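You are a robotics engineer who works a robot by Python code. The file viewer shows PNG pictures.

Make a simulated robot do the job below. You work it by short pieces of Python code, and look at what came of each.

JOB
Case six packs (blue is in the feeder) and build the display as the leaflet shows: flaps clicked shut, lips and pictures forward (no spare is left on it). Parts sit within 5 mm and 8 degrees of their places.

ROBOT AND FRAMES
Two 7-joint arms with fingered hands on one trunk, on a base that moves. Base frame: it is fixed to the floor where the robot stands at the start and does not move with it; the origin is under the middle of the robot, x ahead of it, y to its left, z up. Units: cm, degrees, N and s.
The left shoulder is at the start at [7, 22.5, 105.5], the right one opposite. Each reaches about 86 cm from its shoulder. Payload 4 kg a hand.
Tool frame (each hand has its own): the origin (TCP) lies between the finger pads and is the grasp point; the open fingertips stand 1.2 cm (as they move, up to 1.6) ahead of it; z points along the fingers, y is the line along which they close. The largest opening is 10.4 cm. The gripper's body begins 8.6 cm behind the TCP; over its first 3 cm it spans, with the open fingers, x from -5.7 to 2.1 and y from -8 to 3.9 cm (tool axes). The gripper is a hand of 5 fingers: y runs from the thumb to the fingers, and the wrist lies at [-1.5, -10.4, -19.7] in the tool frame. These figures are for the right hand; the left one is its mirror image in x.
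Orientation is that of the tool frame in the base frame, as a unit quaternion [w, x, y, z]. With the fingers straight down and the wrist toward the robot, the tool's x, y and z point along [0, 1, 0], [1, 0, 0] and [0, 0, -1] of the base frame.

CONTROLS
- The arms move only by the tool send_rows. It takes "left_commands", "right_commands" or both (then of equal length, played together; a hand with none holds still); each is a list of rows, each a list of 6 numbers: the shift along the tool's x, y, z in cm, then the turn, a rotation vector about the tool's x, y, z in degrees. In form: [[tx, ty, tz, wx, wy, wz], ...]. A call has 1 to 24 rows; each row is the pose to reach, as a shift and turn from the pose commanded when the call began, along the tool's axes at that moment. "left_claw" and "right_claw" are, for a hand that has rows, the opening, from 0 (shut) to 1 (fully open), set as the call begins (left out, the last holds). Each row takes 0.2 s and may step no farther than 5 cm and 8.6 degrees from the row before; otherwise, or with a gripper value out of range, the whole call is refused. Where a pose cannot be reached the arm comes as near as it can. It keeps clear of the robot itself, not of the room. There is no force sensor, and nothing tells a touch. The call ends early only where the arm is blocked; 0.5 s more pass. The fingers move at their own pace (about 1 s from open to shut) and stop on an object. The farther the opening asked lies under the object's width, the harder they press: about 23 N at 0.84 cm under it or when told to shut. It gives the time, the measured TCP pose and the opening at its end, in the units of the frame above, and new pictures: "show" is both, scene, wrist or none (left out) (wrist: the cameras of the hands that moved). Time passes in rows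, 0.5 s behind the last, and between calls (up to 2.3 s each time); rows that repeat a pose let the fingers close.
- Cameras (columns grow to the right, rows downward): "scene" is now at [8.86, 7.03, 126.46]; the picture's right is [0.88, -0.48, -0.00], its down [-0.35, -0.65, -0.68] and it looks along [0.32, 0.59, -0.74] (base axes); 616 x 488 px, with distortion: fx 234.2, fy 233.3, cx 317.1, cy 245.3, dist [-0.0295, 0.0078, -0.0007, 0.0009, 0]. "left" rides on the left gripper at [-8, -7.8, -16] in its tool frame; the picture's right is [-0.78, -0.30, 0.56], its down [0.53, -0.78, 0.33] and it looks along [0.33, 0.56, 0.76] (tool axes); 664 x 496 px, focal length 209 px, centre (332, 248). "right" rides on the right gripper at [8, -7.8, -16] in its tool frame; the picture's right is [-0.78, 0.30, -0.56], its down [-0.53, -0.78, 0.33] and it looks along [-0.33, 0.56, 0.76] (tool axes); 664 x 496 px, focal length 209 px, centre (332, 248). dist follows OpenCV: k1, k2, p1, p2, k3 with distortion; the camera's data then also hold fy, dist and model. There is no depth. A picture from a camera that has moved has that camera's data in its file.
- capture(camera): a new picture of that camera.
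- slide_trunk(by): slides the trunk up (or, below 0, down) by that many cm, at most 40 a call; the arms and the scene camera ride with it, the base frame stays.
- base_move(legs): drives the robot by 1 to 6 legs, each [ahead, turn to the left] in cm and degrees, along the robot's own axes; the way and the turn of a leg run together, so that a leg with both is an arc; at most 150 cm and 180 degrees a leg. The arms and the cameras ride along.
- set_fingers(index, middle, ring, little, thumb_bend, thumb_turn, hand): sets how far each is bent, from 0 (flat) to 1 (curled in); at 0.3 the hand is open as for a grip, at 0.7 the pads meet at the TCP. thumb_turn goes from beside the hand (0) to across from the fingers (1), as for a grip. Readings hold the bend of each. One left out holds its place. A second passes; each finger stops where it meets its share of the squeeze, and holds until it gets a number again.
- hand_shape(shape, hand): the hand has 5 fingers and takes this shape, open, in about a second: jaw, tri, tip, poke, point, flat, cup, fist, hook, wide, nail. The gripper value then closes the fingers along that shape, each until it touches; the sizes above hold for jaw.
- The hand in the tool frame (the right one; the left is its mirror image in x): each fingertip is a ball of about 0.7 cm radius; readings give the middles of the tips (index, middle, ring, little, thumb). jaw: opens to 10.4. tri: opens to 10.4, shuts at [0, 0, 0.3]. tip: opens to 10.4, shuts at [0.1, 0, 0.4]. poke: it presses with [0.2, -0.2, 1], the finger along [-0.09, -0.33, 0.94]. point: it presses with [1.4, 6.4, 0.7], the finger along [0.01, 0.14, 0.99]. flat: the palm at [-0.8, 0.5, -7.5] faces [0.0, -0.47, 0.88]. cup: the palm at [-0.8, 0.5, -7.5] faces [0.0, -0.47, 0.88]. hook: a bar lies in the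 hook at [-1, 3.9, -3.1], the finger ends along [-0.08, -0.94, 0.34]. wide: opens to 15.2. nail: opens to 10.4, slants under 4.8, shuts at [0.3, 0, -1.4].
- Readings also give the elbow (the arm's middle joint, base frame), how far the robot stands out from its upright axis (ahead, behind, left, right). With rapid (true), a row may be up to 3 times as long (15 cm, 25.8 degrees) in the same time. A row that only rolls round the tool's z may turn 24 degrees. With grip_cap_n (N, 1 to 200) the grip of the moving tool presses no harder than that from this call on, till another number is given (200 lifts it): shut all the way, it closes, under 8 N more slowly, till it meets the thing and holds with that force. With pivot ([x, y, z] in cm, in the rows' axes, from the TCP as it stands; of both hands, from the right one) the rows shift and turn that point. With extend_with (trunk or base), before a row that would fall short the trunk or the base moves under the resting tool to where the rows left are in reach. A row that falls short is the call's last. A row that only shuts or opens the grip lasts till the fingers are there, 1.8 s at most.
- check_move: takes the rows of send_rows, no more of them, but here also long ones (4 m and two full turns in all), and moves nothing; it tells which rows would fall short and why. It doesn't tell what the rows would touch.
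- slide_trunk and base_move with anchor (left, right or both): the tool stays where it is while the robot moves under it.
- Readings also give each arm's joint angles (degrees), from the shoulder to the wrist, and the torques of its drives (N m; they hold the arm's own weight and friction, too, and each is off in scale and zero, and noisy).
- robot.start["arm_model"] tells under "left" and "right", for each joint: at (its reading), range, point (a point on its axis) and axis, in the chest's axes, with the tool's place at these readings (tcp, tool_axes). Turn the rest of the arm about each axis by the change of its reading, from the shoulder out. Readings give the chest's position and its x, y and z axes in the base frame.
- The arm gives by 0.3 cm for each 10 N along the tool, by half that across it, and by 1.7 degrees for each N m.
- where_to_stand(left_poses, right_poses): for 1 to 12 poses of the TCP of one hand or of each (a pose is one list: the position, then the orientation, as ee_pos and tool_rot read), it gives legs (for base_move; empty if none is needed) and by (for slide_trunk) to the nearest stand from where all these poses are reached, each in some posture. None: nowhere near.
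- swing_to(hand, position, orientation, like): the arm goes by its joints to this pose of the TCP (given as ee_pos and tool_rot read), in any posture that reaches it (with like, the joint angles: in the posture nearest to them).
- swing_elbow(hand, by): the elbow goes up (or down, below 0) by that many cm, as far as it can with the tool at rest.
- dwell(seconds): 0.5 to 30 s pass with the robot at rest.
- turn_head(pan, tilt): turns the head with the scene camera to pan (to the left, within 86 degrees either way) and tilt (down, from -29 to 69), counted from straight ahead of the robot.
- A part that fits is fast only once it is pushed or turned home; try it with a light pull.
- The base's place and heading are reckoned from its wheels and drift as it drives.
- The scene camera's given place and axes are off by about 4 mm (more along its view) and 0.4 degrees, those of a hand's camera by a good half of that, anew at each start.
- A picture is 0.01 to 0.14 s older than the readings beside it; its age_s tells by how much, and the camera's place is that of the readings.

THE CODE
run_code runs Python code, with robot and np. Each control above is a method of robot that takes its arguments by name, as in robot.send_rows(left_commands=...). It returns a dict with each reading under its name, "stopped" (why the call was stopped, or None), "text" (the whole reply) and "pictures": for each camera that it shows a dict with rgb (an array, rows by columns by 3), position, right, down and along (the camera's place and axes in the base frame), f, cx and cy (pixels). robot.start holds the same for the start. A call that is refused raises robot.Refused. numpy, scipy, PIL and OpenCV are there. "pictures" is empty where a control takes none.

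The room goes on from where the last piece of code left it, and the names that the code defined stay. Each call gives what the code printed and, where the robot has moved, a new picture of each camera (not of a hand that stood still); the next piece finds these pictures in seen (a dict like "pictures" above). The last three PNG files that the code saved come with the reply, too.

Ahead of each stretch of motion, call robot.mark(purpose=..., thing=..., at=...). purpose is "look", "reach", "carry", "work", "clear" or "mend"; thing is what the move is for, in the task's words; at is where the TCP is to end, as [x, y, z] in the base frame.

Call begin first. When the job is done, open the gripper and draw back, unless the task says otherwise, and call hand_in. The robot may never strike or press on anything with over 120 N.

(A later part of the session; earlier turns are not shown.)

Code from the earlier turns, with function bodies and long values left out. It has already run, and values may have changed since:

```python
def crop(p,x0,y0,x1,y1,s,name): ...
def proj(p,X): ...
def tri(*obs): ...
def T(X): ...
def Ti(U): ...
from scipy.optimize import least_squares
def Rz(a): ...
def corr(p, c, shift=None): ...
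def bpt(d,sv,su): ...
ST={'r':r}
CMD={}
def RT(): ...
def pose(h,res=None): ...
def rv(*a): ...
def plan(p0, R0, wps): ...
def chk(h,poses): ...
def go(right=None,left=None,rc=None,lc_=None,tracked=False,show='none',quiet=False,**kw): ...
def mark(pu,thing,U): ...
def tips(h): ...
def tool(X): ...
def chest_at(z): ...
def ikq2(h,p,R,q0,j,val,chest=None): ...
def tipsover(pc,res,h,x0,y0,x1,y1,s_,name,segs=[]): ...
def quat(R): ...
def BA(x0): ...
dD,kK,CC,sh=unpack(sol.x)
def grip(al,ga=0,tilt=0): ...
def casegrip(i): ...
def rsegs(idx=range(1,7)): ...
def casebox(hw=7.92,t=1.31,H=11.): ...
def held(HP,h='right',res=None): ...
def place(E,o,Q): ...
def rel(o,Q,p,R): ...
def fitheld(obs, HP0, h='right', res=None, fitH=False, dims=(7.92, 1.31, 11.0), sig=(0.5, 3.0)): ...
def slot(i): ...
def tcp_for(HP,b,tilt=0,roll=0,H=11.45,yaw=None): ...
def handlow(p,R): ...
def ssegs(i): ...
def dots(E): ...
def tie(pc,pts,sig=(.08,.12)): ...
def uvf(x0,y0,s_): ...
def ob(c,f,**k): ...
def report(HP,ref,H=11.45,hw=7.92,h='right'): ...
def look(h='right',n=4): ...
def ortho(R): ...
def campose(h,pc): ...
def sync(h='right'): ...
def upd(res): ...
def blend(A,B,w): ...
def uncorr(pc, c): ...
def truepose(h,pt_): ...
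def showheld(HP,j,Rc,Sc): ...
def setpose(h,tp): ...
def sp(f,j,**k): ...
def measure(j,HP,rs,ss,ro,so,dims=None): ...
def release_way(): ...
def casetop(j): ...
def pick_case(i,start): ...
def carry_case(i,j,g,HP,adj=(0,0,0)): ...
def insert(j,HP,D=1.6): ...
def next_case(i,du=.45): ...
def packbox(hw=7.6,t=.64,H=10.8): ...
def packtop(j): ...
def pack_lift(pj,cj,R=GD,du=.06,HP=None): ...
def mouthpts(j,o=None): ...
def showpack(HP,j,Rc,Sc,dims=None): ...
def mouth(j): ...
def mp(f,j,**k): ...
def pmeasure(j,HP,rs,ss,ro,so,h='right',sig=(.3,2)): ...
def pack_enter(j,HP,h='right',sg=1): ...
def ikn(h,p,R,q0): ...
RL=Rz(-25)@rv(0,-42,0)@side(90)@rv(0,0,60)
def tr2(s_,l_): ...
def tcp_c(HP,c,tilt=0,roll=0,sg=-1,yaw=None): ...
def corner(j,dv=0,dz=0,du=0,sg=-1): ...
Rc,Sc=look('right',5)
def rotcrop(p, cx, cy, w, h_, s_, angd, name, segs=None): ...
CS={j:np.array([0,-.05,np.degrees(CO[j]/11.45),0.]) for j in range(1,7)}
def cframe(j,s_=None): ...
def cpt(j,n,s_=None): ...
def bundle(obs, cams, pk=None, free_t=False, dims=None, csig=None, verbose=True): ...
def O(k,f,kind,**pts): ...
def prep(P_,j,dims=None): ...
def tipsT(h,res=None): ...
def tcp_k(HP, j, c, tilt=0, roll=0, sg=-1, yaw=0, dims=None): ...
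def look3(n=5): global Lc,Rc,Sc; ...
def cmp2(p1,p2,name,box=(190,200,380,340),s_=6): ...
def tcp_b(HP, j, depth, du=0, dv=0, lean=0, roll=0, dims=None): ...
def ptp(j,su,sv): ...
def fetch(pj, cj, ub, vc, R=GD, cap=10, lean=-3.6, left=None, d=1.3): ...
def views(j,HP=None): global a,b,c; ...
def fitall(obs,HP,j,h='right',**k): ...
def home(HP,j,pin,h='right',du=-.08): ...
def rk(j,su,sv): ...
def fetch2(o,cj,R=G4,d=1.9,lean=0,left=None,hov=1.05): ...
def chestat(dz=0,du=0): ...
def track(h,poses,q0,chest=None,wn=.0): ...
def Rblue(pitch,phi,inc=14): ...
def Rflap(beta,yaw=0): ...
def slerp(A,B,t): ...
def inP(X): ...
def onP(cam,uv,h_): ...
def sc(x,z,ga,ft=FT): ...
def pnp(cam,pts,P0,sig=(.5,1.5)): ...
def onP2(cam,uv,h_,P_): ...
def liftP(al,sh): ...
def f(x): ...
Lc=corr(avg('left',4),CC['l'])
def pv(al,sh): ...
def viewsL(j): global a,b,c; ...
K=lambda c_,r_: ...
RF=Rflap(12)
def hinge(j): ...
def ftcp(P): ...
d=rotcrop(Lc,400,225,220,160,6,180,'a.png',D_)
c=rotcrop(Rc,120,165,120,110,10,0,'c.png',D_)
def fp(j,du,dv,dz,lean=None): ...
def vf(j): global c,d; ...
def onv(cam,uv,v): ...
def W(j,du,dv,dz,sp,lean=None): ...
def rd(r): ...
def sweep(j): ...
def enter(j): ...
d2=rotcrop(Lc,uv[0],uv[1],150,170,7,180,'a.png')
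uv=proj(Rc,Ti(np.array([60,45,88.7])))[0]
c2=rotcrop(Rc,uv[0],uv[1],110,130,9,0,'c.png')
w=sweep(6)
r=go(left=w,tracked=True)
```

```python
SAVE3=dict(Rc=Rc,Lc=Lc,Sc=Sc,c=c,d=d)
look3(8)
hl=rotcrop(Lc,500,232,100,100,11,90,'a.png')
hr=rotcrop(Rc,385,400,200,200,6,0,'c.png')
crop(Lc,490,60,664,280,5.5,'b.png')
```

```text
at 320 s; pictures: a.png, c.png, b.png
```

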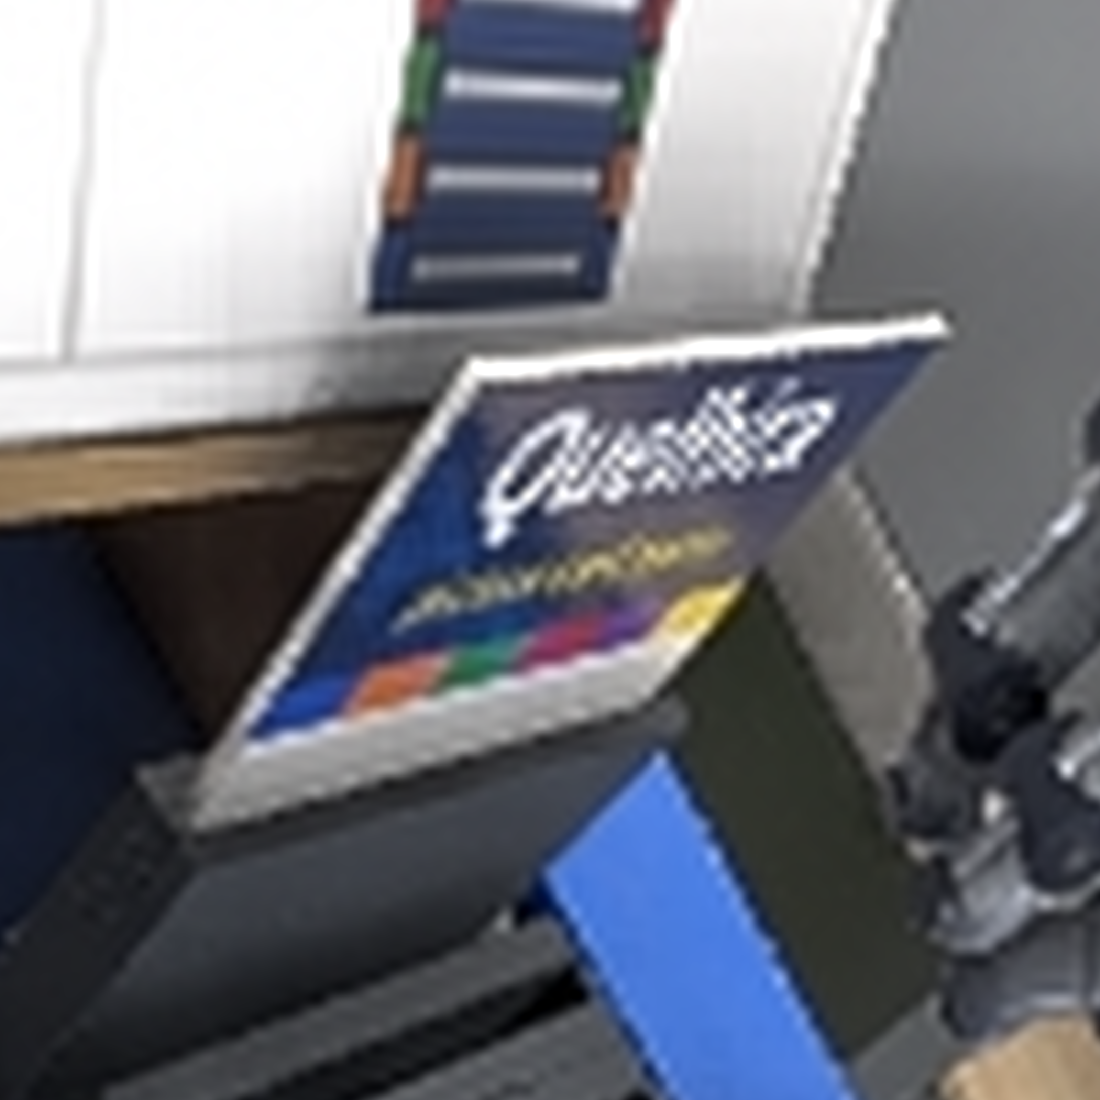

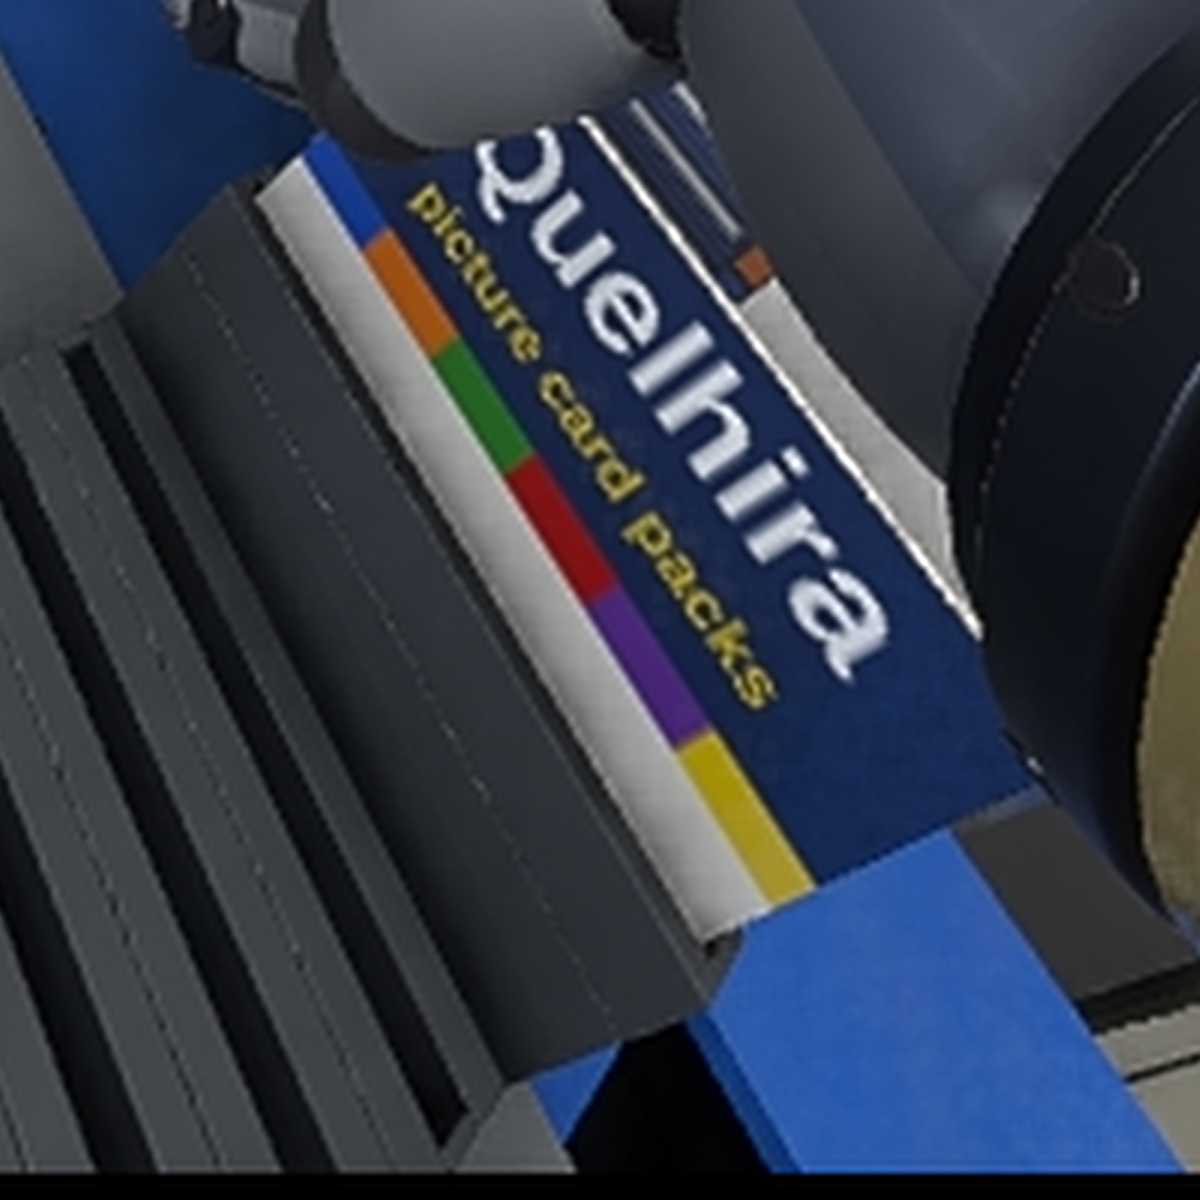

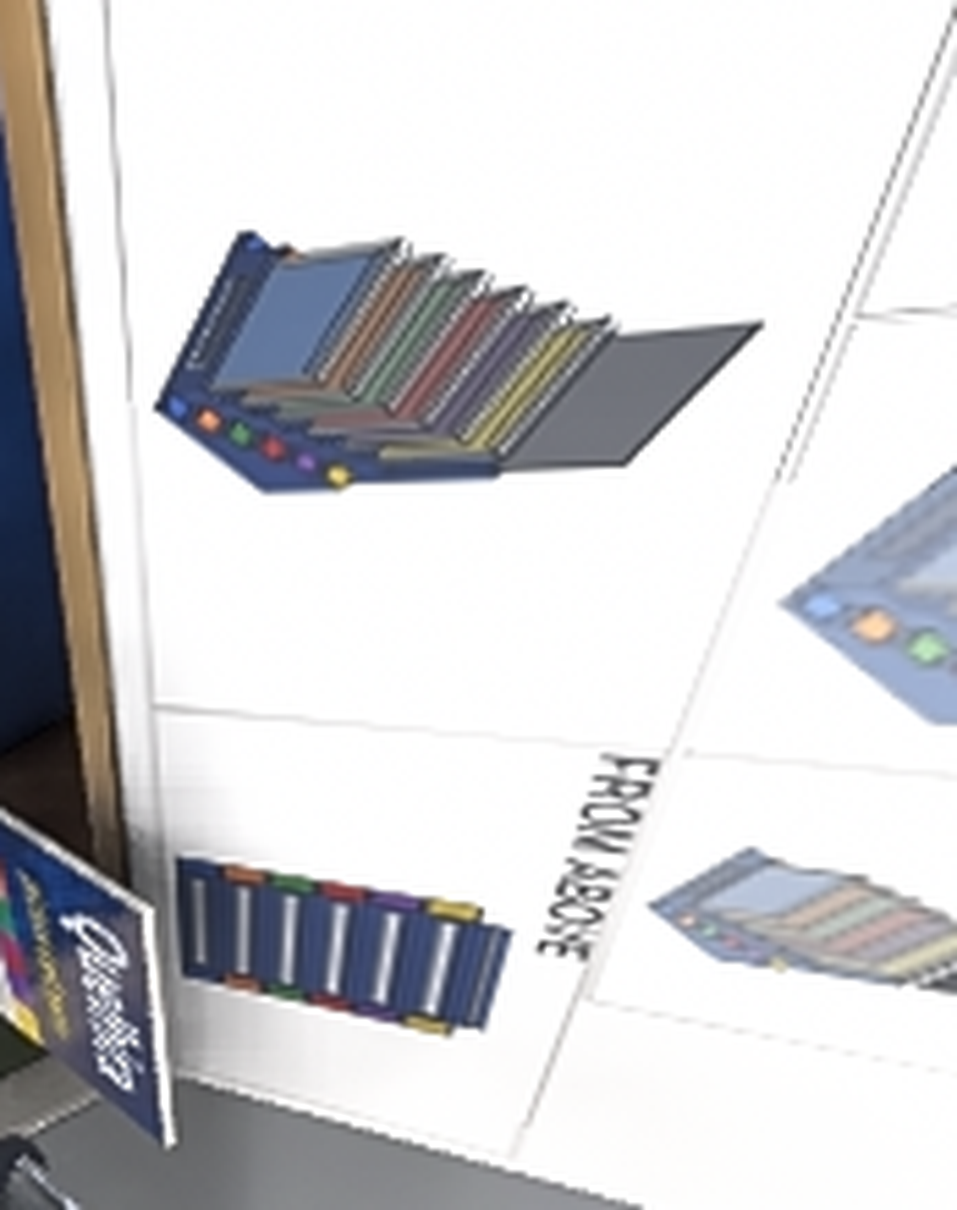

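```python
for n_,a_,b_ in [('stripBL',(243,748),(300,160)),('stripBR',(700,640),(773,907)),('stripTR',(745,578),(818,887)),('b/o',(340,720),(360,247)),('o/g',(433,693),(432,357)),('TR',(948,333),(1040,785)),('holdFL',(203,862),(230,185)),('holdFR',(688,725),(705,1003))]:
    t_=tri((Lc,*hl(*a_)),(Rc,*hr(*b_))); print(n_,T(t_[0]) if isinstance(t_,tuple) else T(t_), t_[1] if isinstance(t_,tuple) else '')
print('cams',T(Lc['position']),T(Rc['position']),T(Sc['position']))
print(CC)
```

```text
stripBL [76.06 31.77 81.45] [0.07, 0.07]
stripBR [76.06 16.12 81.41] [0.2, 0.2]
stripTR [76.15 16.09 82.72] [0.02, 0.02]
b/o [75.99 29.33 81.67] [0.06, 0.06]
o/g [75.99 26.59 81.76] [0.05, 0.05]
TR [76.35 16.09 88.05] [0.32, 0.32]
holdFL [75.23 32.34 79.91] [0.01, 0.01]
holdFR [75.12 15.65 79.88] [0.04, 0.04]
cams [ 63.47  68.35 108.05] [ 52.64  24.9  103.09] [ 13.04  35.46 151.76]
{'l': array([-0.08,  0.08, -0.12, -0.43,  0.16,  0.25]), 'r': array([ 0.07,  0.14, -0.19, -0.3 ,  0.15, -0.12]), 's': array([-0.09,  0.26,  0.23, -0.12,  0.33, -0.24])}
at 320 s; pictures: none, as the robot has not moved
```

```python
crop(Lc,400,0,664,300,4,'a.png')
crop(Rc,260,100,664,340,3,'c.png')
crop(Sc,235,135,385,260,8,'b.png')
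```

```text
at 320 s; pictures: a.png, c.png, b.png
```

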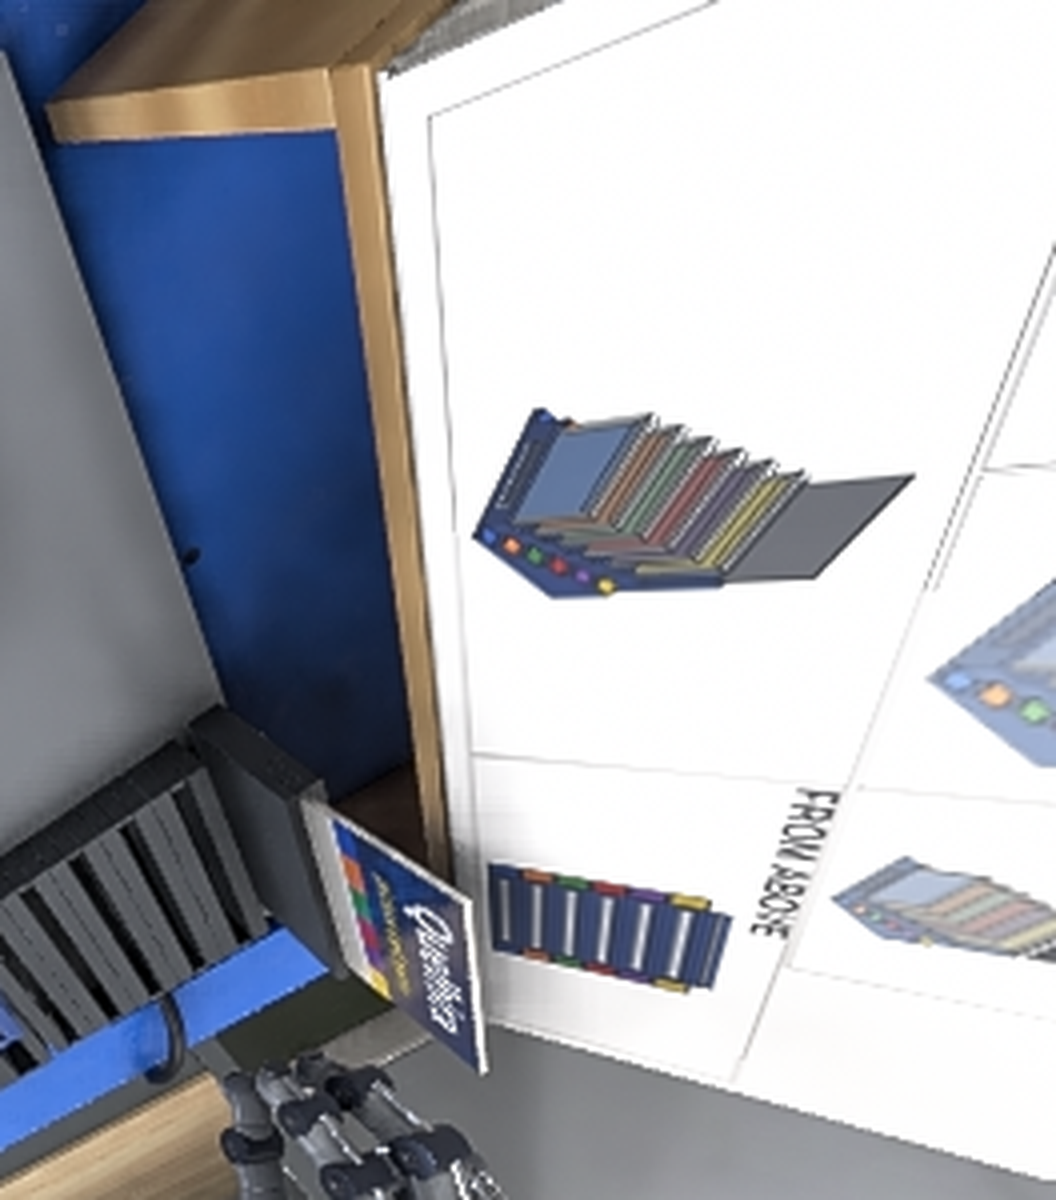

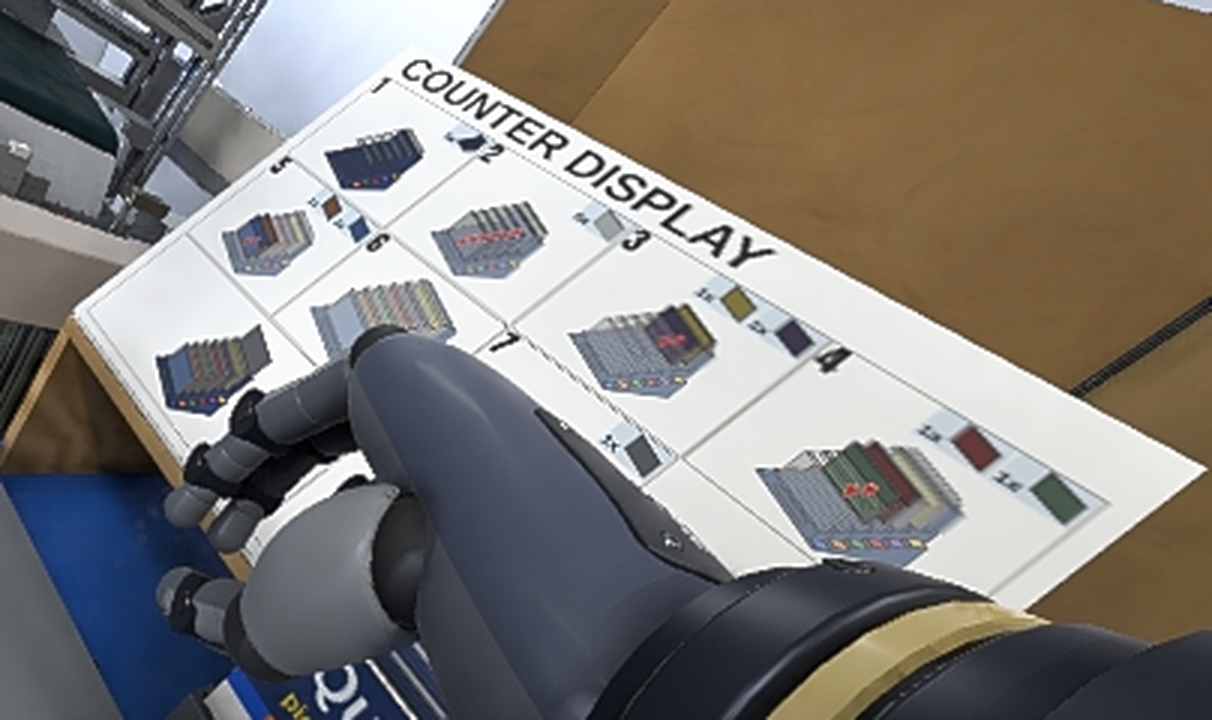

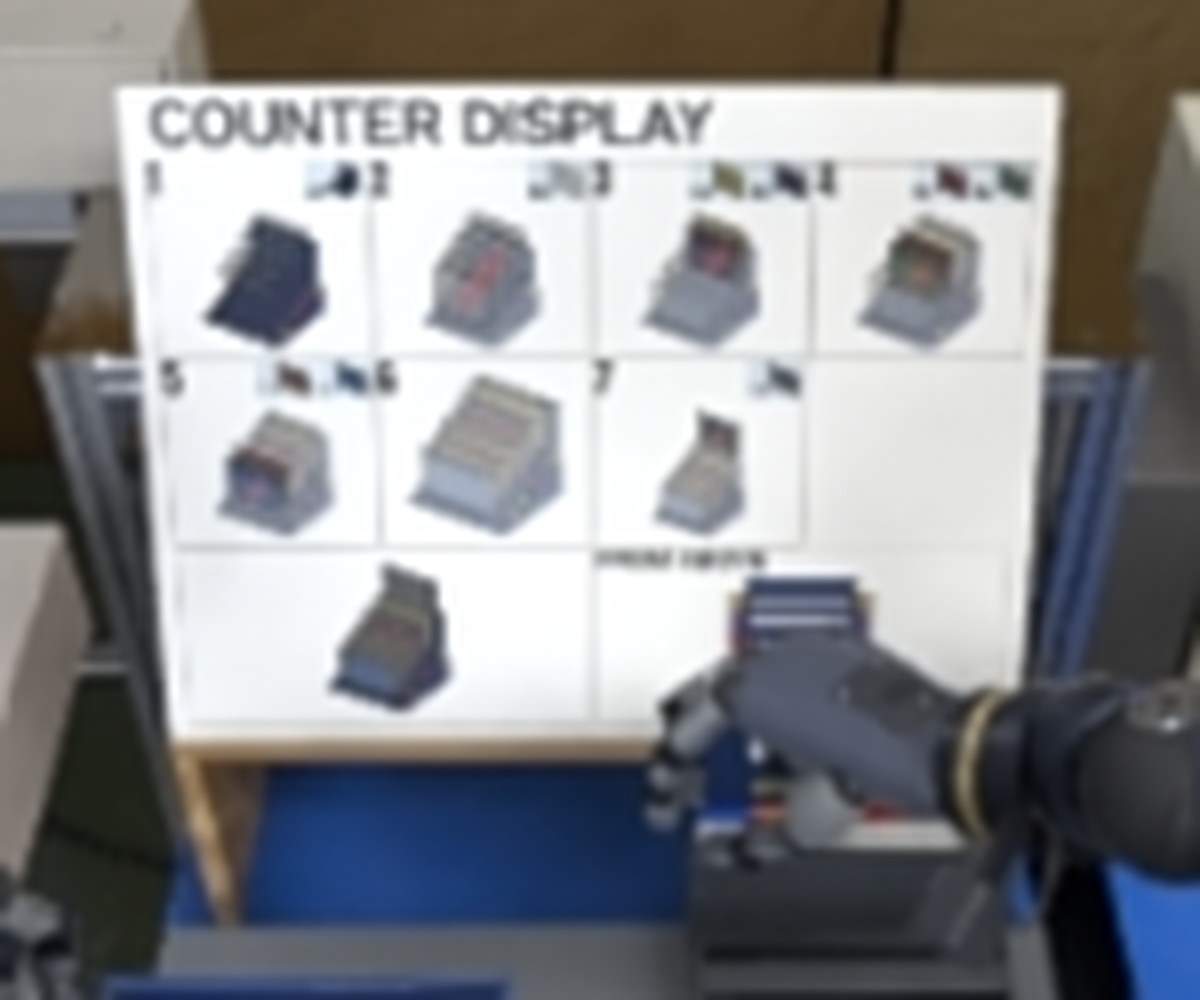

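```python
L_=lambda x,y:(Lc,400+(x+.5)/4-.5,(y+.5)/4-.5); R_=lambda x,y:(Rc,260+(x+.5)/3-.5,100+(y+.5)/3-.5); S_=lambda x,y:(Sc,235+(x+.5)/8-.5,135+(y+.5)/8-.5)
pts=[]
for n_,o_ in [('BL',(L_(382,72),R_(73,312),S_(172,740))),('hdrTL',(L_(915,474),R_(260,323),S_(383,563))),('baseFL',(L_(540,408),R_(155,358),S_(332,686))),('baseFR',(L_(473,536),R_(163,410),S_(402,712))),('TR',(R_(1207,467),S_(1061,87))),('TL',(R_(412,46),S_(116,88))),('g7',(R_(677,458),S_(811,355))),('fa',(L_(732,916),S_(855,578)))]:
    X,e=tri(*o_); print(n_,T(X),e); pts.append(T(X))
pts=np.array(pts); A=np.c_[np.ones(len(pts)),pts[:,1]-24,pts[:,2]-88]; k=np.linalg.lstsq(A,pts[:,0],rcond=None)[0]; print(k,A@k-pts[:,0])
print(grip(90,4.5)); print(ST['r'].keys()); print(ST['r']['chest'] if 'chest' in ST['r'] else '')
print(RL)
```

```text
BL [78.56 58.2  85.17] [0.07, 0.17, 0.21]
hdrTL [82.66 47.3  92.97] [0.02, 0.15, 0.14]
baseFL [79.65 50.16 87.6 ] [0.05, 0.04, 0.05]
baseFR [78.87 46.68 86.39] [0.11, 0.17, 0.18]
TR [ 93.11  16.32 111.28] [0.01, 0.01]
TL [ 93.78  58.21 111.06] [0.13, 0.13]
g7 [ 87.54  27.17 101.1 ] [0.07, 0.07]
fa [84.75 24.34 90.08] [0.08, 0.08]
[81.26 -0.03  0.54] [ 0.06  0.52  0.55  0.78  0.96 -1.18  0.69 -2.38]
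[[ 0.    1.    0.08]
 [ 1.   -0.    0.  ]
 [ 0.    0.08 -1.  ]]
dict_keys(['stopped', 'text', 'time', 'left_ee_pos', 'left_tool_rot', 'left_finger_gap', 'left_shape', 'left_bend', 'left_fingertips', 'left_joint angles', 'left_joint torques', 'left_elbow', 'right_ee_pos', 'right_tool_rot', 'right_finger_gap', 'right_shape', 'right_bend', 'right_fingertips', 'right_joint angles', 'right_joint torques', 'right_elbow', "left joints allow a turn about the tool's z of", 'trunk travel left (down, up)', 'robot x, y, heading', 'stands out', 'chest position', 'chest axes', 'head pan, tilt', 'pictures'])

[[ 0.79 -0.03  0.61]
 [ 0.18 -0.94 -0.28]
 [ 0.58  0.33 -0.74]]
at 320 s; pictures: none, as the robot has not moved
```

```python
r=ST['r']; qR=np.array(r['right_joint angles']); qL=np.array(r['left_joint angles'])
print(T(r['chest position']), r['trunk travel left (down, up)'], T(r['left_elbow']), T(r['right_elbow']))
G4=grip(90,4.5)
HG=np.array([76.3,24.0,86.9])
for dz in (0,-5,-8,-12,-15):
    ch=chestat(dz)
    ps=[CMD['right']]+plan(*CMD['right'],[(HG+[-.5,0,5],G4,3),(HG,G4,2),(HG+[0,0,5],G4,3),((66,32,100),G4,4),((60.05,49.2,99),G4,4),((60.05,49.2,95.5),G4,4)])
    tr=track('right',ps,qR,ch); qs=np.array([t[0] for t in tr])
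    i_=int(np.argmin([np.linalg.norm(p_-HG) for p_,_ in ps]))
    print(dz,'maxerr',round(max(t[1] for t in tr),2),'grasp q',np.round(qs[i_]),'end q',np.round(qs[-1]))
    pl=[(CMD['left'][0]+[-3.4,4,2],RF)]
    tl=track('left',pl,qL,ch); print('   left',np.round(tl[-1][0]),round(tl[-1][1],2),tl[-1][2])
```

```text
[  0.39  35.52 131.33] [-80.9, 13.1] [ 23.19  75.46 108.12] [ 34.1    0.65 116.76]
0 maxerr 0.03 grasp q [  72.    0. -122.   24.   78.  -26.   49.] end q [  84.  -12. -116.   64.   49.  -62.   97.]
   left [ 23.  41. -14.  85.  84. -92. 103.] 0.0 [array([  7.58,  50.92, 131.34]), array([  7.67,  57.92, 131.34]), array([ 10.7 ,  64.32, 124.42]), array([ 19.68,  78.86, 108.74]), array([ 29.8 ,  78.74, 109.03]), array([ 50.34,  75.68, 112.66]), array([ 50.34,  72.07, 108.51])]
-5 maxerr 0.05 grasp q [  81.    6. -125.   39.   72.  -30.   60.] end q [  91.  -11. -115.   69.   55.  -64.   96.]
   left [ 26.  43. -14.  90.  87. -95. 109.] 0.0 [array([  7.58,  50.92, 126.34]), array([  7.67,  57.92, 126.34]), array([ 10.94,  64.66, 119.87]), array([ 20.46,  80.02, 105.33]), array([ 30.46,  79.56, 106.79]), array([ 50.34,  75.68, 112.66]), array([ 50.34,  72.07, 108.51])]
-8 maxerr 0.05 grasp q [  85.    8. -125.   45.   72.  -32.   61.] end q [  96.  -10. -115.   71.   59.  -64.   96.]
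   left [ 29.  45. -14.  92.  90. -97. 112.] 0.0 [array([  7.58,  50.92, 123.34]), array([  7.67,  57.92, 123.34]), array([ 11.14,  64.84, 117.17]), array([ 21.1 ,  80.63, 103.4 ]), array([ 30.97,  79.99, 105.53]), array([ 50.34,  75.68, 112.66]), array([ 50.34,  72.07, 108.5 ])]
-12 maxerr 0.07 grasp q [  91.   10. -125.   50.   74.  -35.   61.] end q [ 102.  -10. -115.   72.   65.  -64.   94.]
   left [ 33.  46. -14.  94.  93. -99. 117.] 0.0 [array([  7.58,  50.92, 119.34]), array([  7.67,  57.92, 119.34]), array([ 11.46,  65.04, 113.6 ]), array([ 22.11,  81.31, 100.95]), array([ 31.74,  80.47, 103.95]), array([ 50.34,  75.68, 112.66]), array([ 50.34,  72.07, 108.5 ])]
-15 maxerr 0.11 grasp q [  94.   11. -125.   53.   76.  -37.   60.] end q [ 106.  -10. -115.   73.   70.  -64.   93.]
   left [  36.   47.  -15.   95.   95. -101.  120.] 0.0 [array([  7.58,  50.92, 116.34]), array([  7.67,  57.92, 116.34]), array([ 11.73,  65.16, 110.95]), array([22.98, 81.71, 99.22]), array([ 32.39,  80.75, 102.83]), array([ 50.34,  75.68, 112.66]), array([ 50.34,  72.07, 108.5 ])]
at 320 s; pictures: none, as the robot has not moved
```

```python
ps=plan(*pose('right'),[(HG+[-.5,0,5],G4,4.5,8.4),(HG+[0,0,-.5],G4,3),(HG+[0,0,5],G4,5),((66,32,100),G4,10),((60.05,49.2,99),G4,10),((60.05,49.2,95.5),G4,4)])
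print(len(ps)); print(chk('right',ps))
print(chk('right',[(HG+[1,0,-1],G4)]))
print(tips('right')); print(ST['r']['right_fingertips'],ST['r']['right_finger_gap'],ST['r']['right_shape'])
```

```text
16
every row is in reach
right fingertips at the last pose, as now bent (base frame): [[34.7, 71.4, 95.2], [35.5, 69.8, 95.2], [33.9, 67.3, 101.0], [34.2, 66.2, 101.6], [32.7, 69.4, 95.1]]
right hand would fall short: row 1 (row 1: the arm is stretched; short by 0.8 cm and 3.0 degrees; the last pose is in reach with the trunk moved by -5.0 cm; with extend_with the robot looks for a place from which the rows are in reach)
right fingertips at the last pose, as now bent (base frame): [[61.0, 55.9, 85.6], [61.8, 54.2, 85.6], [60.2, 51.7, 91.4], [60.6, 50.7, 92.0], [59.0, 53.9, 85.5]]
[[67.08 33.86 92.25]
 [68.44 32.81 91.95]
 [67.23 27.82 96.01]
 [67.89 26.72 96.29]
 [66.1  31.49 90.9 ]]
[[0.88, 1.32, 0.38], [-0.87, 1.31, 0.45], [-2.47, -0.69, -5.57], [-3.62, -0.88, -6.17], [0.0, -1.44, 0.28]] 0.98 tri
at 320 s; pictures: scene
```

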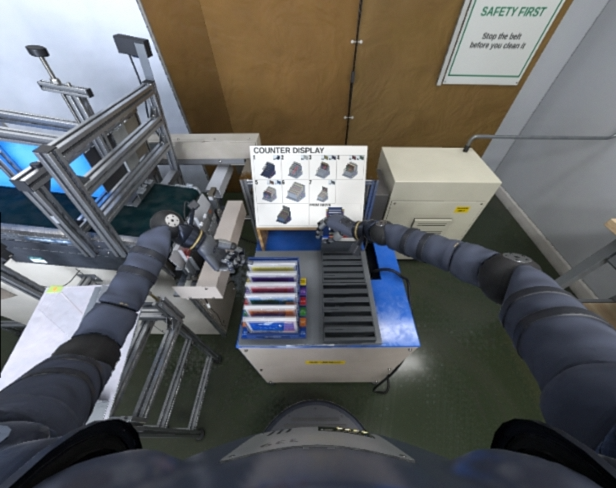

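```python
pL=fp(6,-2.0,1.7,1.6,0)[0]
HOV=np.array([75.6,24.0,91.5])
mark('reach','header',HOV)
r=go(left=[W(6,-.9,-.9,1.6,.7,0),(pL,RF,1.2)],right=[(HOV,G4,2.5,6)],rc=.15,tracked=True)
print(np.round(r['right_joint angles']),T(r['chest position']))
r=upd(robot.slide_trunk(by=-7,anchor='both')); print(r['stopped'],T(r['chest position']),np.round(r['right_joint angles']),np.round(r['left_joint angles']))
print(pose('right'),pose('left')[0],CMD['left'][0])
look3(6)
hl=rotcrop(Lc,*proj(Lc,Ti(np.array([76,24,87])))[0],110,110,10,90,'a.png')
hr=rotcrop(Rc,*proj(Rc,Ti(np.array([76,24,87])))[0],200,200,6,0,'c.png')
```

```text
right t 322.6 at [75.23 23.75 91.5 ] err [-0.37 -0.25  0.  ] rot err [-0.15  0.05 -0.16] gap 1.33
left t 322.6 at [54.48 57.11 97.88] err [ 0.34 -0.15  0.29] rot err [ 0.01 -0.22 -0.19] gap 0.03
[  86.    4. -141.   44.   79.  -24.   70.] [  0.56  35.5  131.37]
None [  0.36  35.43 124.72] [  96.    6. -141.   54.   82.  -28.   70.] [ 32.  39. -16.  86.  85. -97. 110.]
(array([75.33, 23.94, 91.41]), array([[ 0.  ,  1.  ,  0.08],
       [ 1.  , -0.  ,  0.  ],
       [ 0.  ,  0.08, -1.  ]])) [54.42 57.16 97.94] [54.14 57.26 97.59]
at 324 s; pictures: scene, right, left, a.png, c.png
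```

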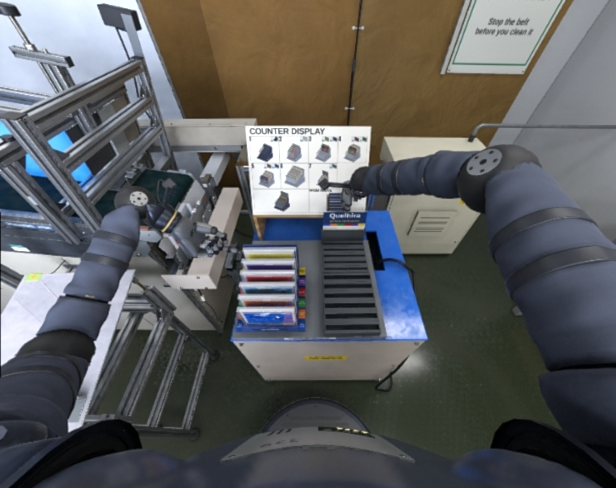

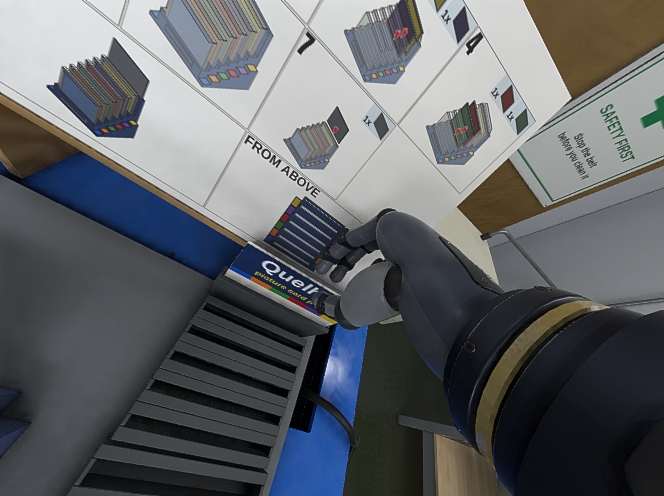

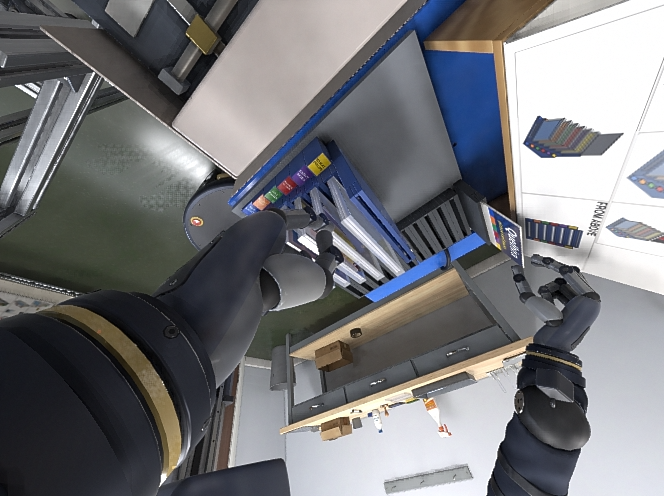

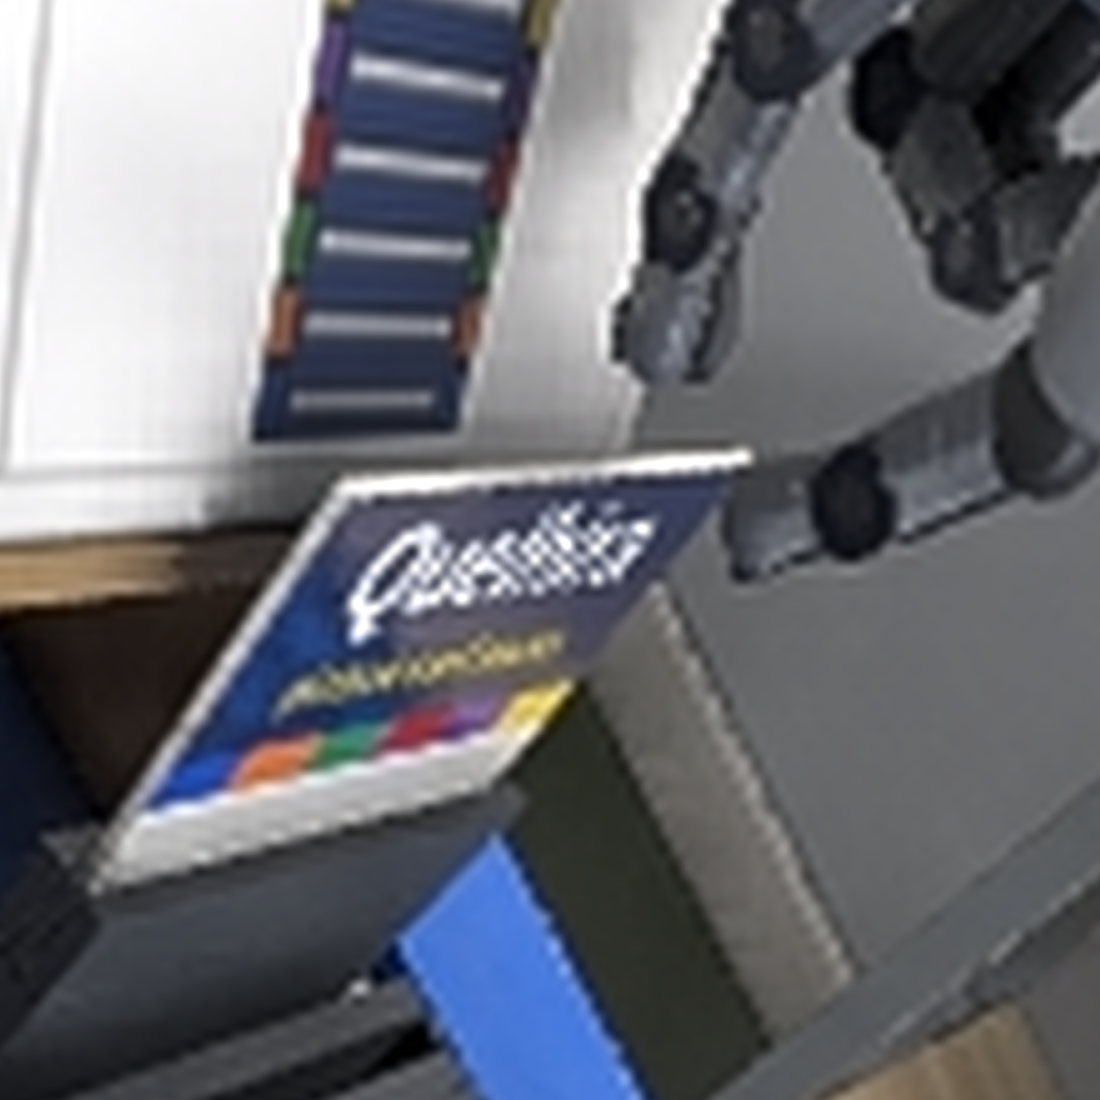

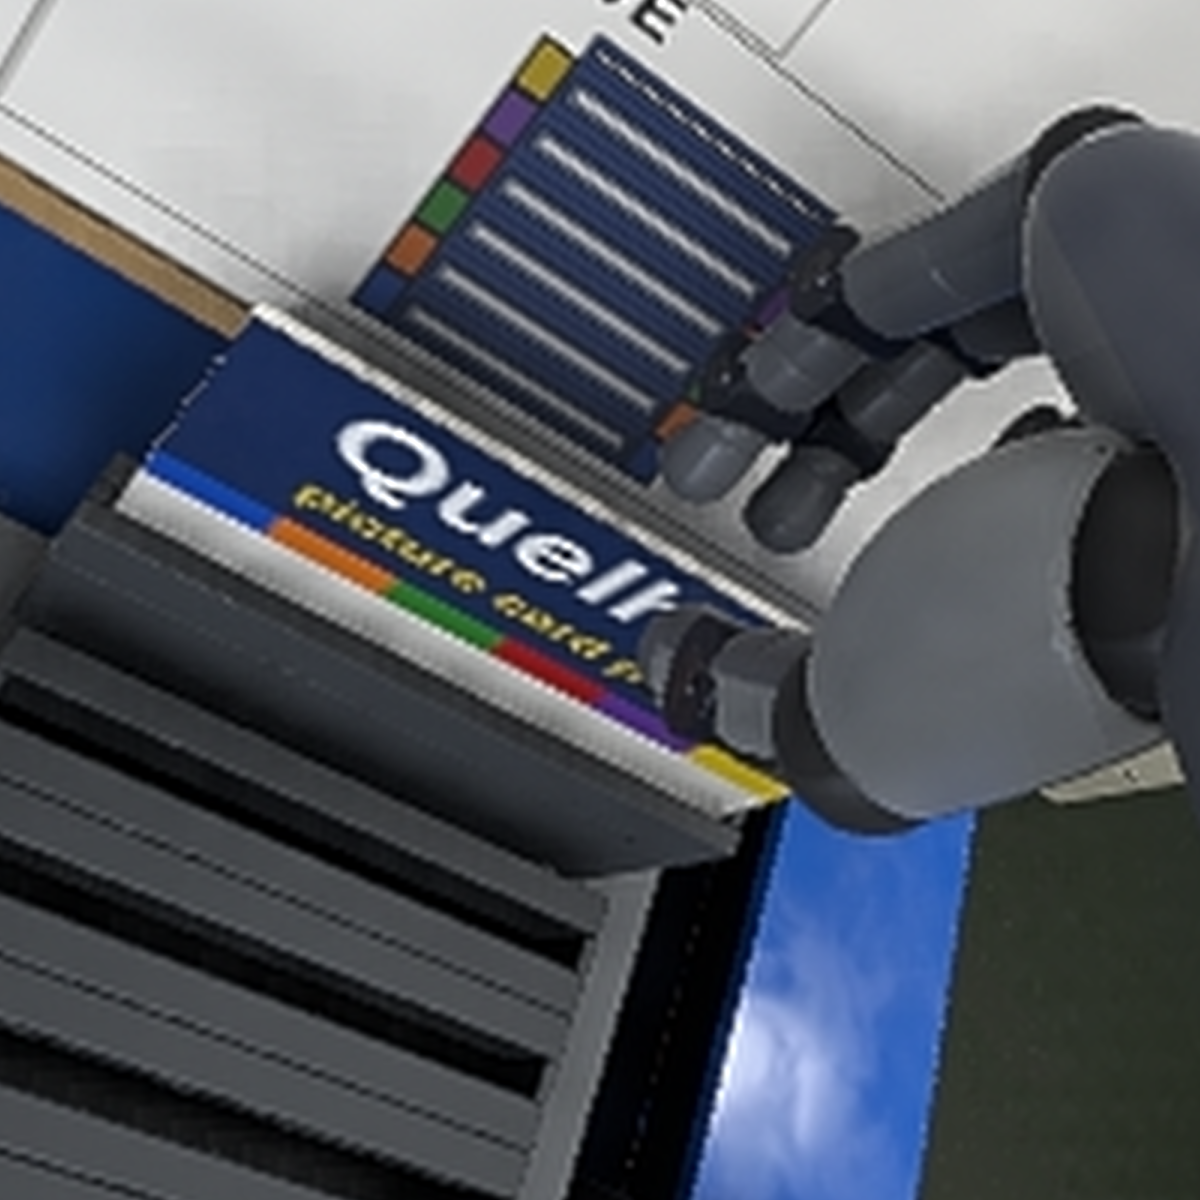

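```python
HD=dict(W=7.87,t=.3,sb=6.65,st=5.4,H=10.5)
def hpt(n,D=HD):
    W_,t_=D['W'],D['t']/2
    if n[0]=='s': k=int(n[2]); return np.array([-t_,W_-k*W_/3,-(D['sb'] if n[1]=='b' else D['st'])])
    return np.array([-t_ if n[2]=='F' else t_, W_ if n[1]=='L' else -W_, 0 if n[0]=='T' else -D['H']])
def hpose(x): return np.array(x[:3]),Rz(x[5])@rv(0,x[4],0)@rv(x[3],0,0)
obsH=[('R',n,hr(*p)) for n,p in dict(TLF=(252,315),TLB=(262,303),sb0=(143,468),sb1=(268,533),sb2=(386,597),sb3=(494,655),sb4=(595,706),sb5=(688,757),sb6=(770,802),st0=(153,449),st1=(278,516),st2=(397,581),st3=(505,640),st4=(606,692),st5=(700,743)).items()]
obsH+=[('L',n,hl(*p)) for n,p in dict(TLF=(345,497),TRF=(750,463),sb0=(140,812),sb1=(228,790),sb6=(533,728),st6=(575,682)).items()]
def f(x):
    D=dict(HD,W=x[6],sb=x[7],st=x[8]); o,Q=hpose(x); C={'R':Rc,'L':corr(Lc,x[9:15])}
    e=[(proj(C[k],Ti(o+Q@hpt(n,D)))[0]-uv)/.4 for k,n,uv in obsH]
    return np.r_[np.ravel(e),x[9:12]/.2,x[12:15]/.25,x[3]/.3,(x[6]-7.87)/.06]
s_=least_squares(f,np.r_[76.4,24,88.2,0,3,0,7.87,6.65,5.4,np.zeros(6)]); print(s_.x); print(np.round(s_.fun[:2*len(obsH)]*.4,1))
xH=s_.x; HD.update(W=xH[6],sb=xH[7],st=xH[8])
print(pose('right')[0],CMD['right'][0],tips('right'))
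# leaflet points in the right camera, for clearance
for n_,a_,b_ in [('faBL',(352,301),(252,440)),('faBR',(642,480),(462,430))]:
    X,e=tri((Rc,*hr(*a_)),(corr(Lc,xH[9:15]),*hl(*b_))); print(n_,T(X),e)
```

```text
[76.92 23.82 88.17 -0.04  3.67 -0.09  7.93  6.66  5.8   0.2   0.03 -0.01  0.12  0.21  0.18]
[ 0.1 -0.2 -0.1 -0.4  0.1  0.1 -0.2  0.2 -0.7 -0.4 -0.8 -0.6 -0.9 -0.3 -0.7 -0.5  0.4 -0.2  0.3  0.5  0.5  0.6  0.2  0.2  0.4  0.1  0.5  0.5  0.8  0.5 -0.1
  0.3 -0.5 -0.3  0.4  0.2  0.  -0.5  1.   1.1 -0.6 -0.7]
[75.33 23.94 91.41] [75.6 24.  91.5] [[76.69 24.79 91.12]
 [76.82 23.08 91.08]
 [74.21 21.47 96.91]
 [73.98 20.32 97.49]
 [73.72 23.9  90.98]]
faBL [79.02 30.42 86.44] [0.02, 0.02]
faBR [78.76 23.97 86.8 ] [0.01, 0.01]
at 324 s; pictures: none, as the robot has not moved
```

```python
def hbox(o,Q,D=HD):
    P_=lambda n:Ti(o+Q@hpt(n,D))
    return [[P_('TLF'),P_('TRF'),P_('BRF'),P_('BLF'),P_('TLF')],[P_('TLF'),P_('TLB'),P_('TRB'),P_('TRF')],[P_('sb0'),P_('sb6')]]
o,Q=hpose(xH); Lt=corr(Lc,xH[9:15])
sg=hbox(o,Q)+[[Ti(t)] for t in tips('right')[[0,1,4]]]
hl2=rotcrop(Lt,*proj(Lc,Ti(np.array([76,22,89])))[0],70,70,15,90,'a.png',sg)
hr2=rotcrop(Rc,*proj(Rc,Ti(np.array([76,24,87])))[0],150,150,8,0,'c.png',sg)
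hs2=rotcrop(Sc,*proj(Sc,Ti(np.array([76,24,87])))[0],70,70,14,0,'b.png',sg)
```

```text
at 324 s; pictures: a.png, c.png, b.png
```

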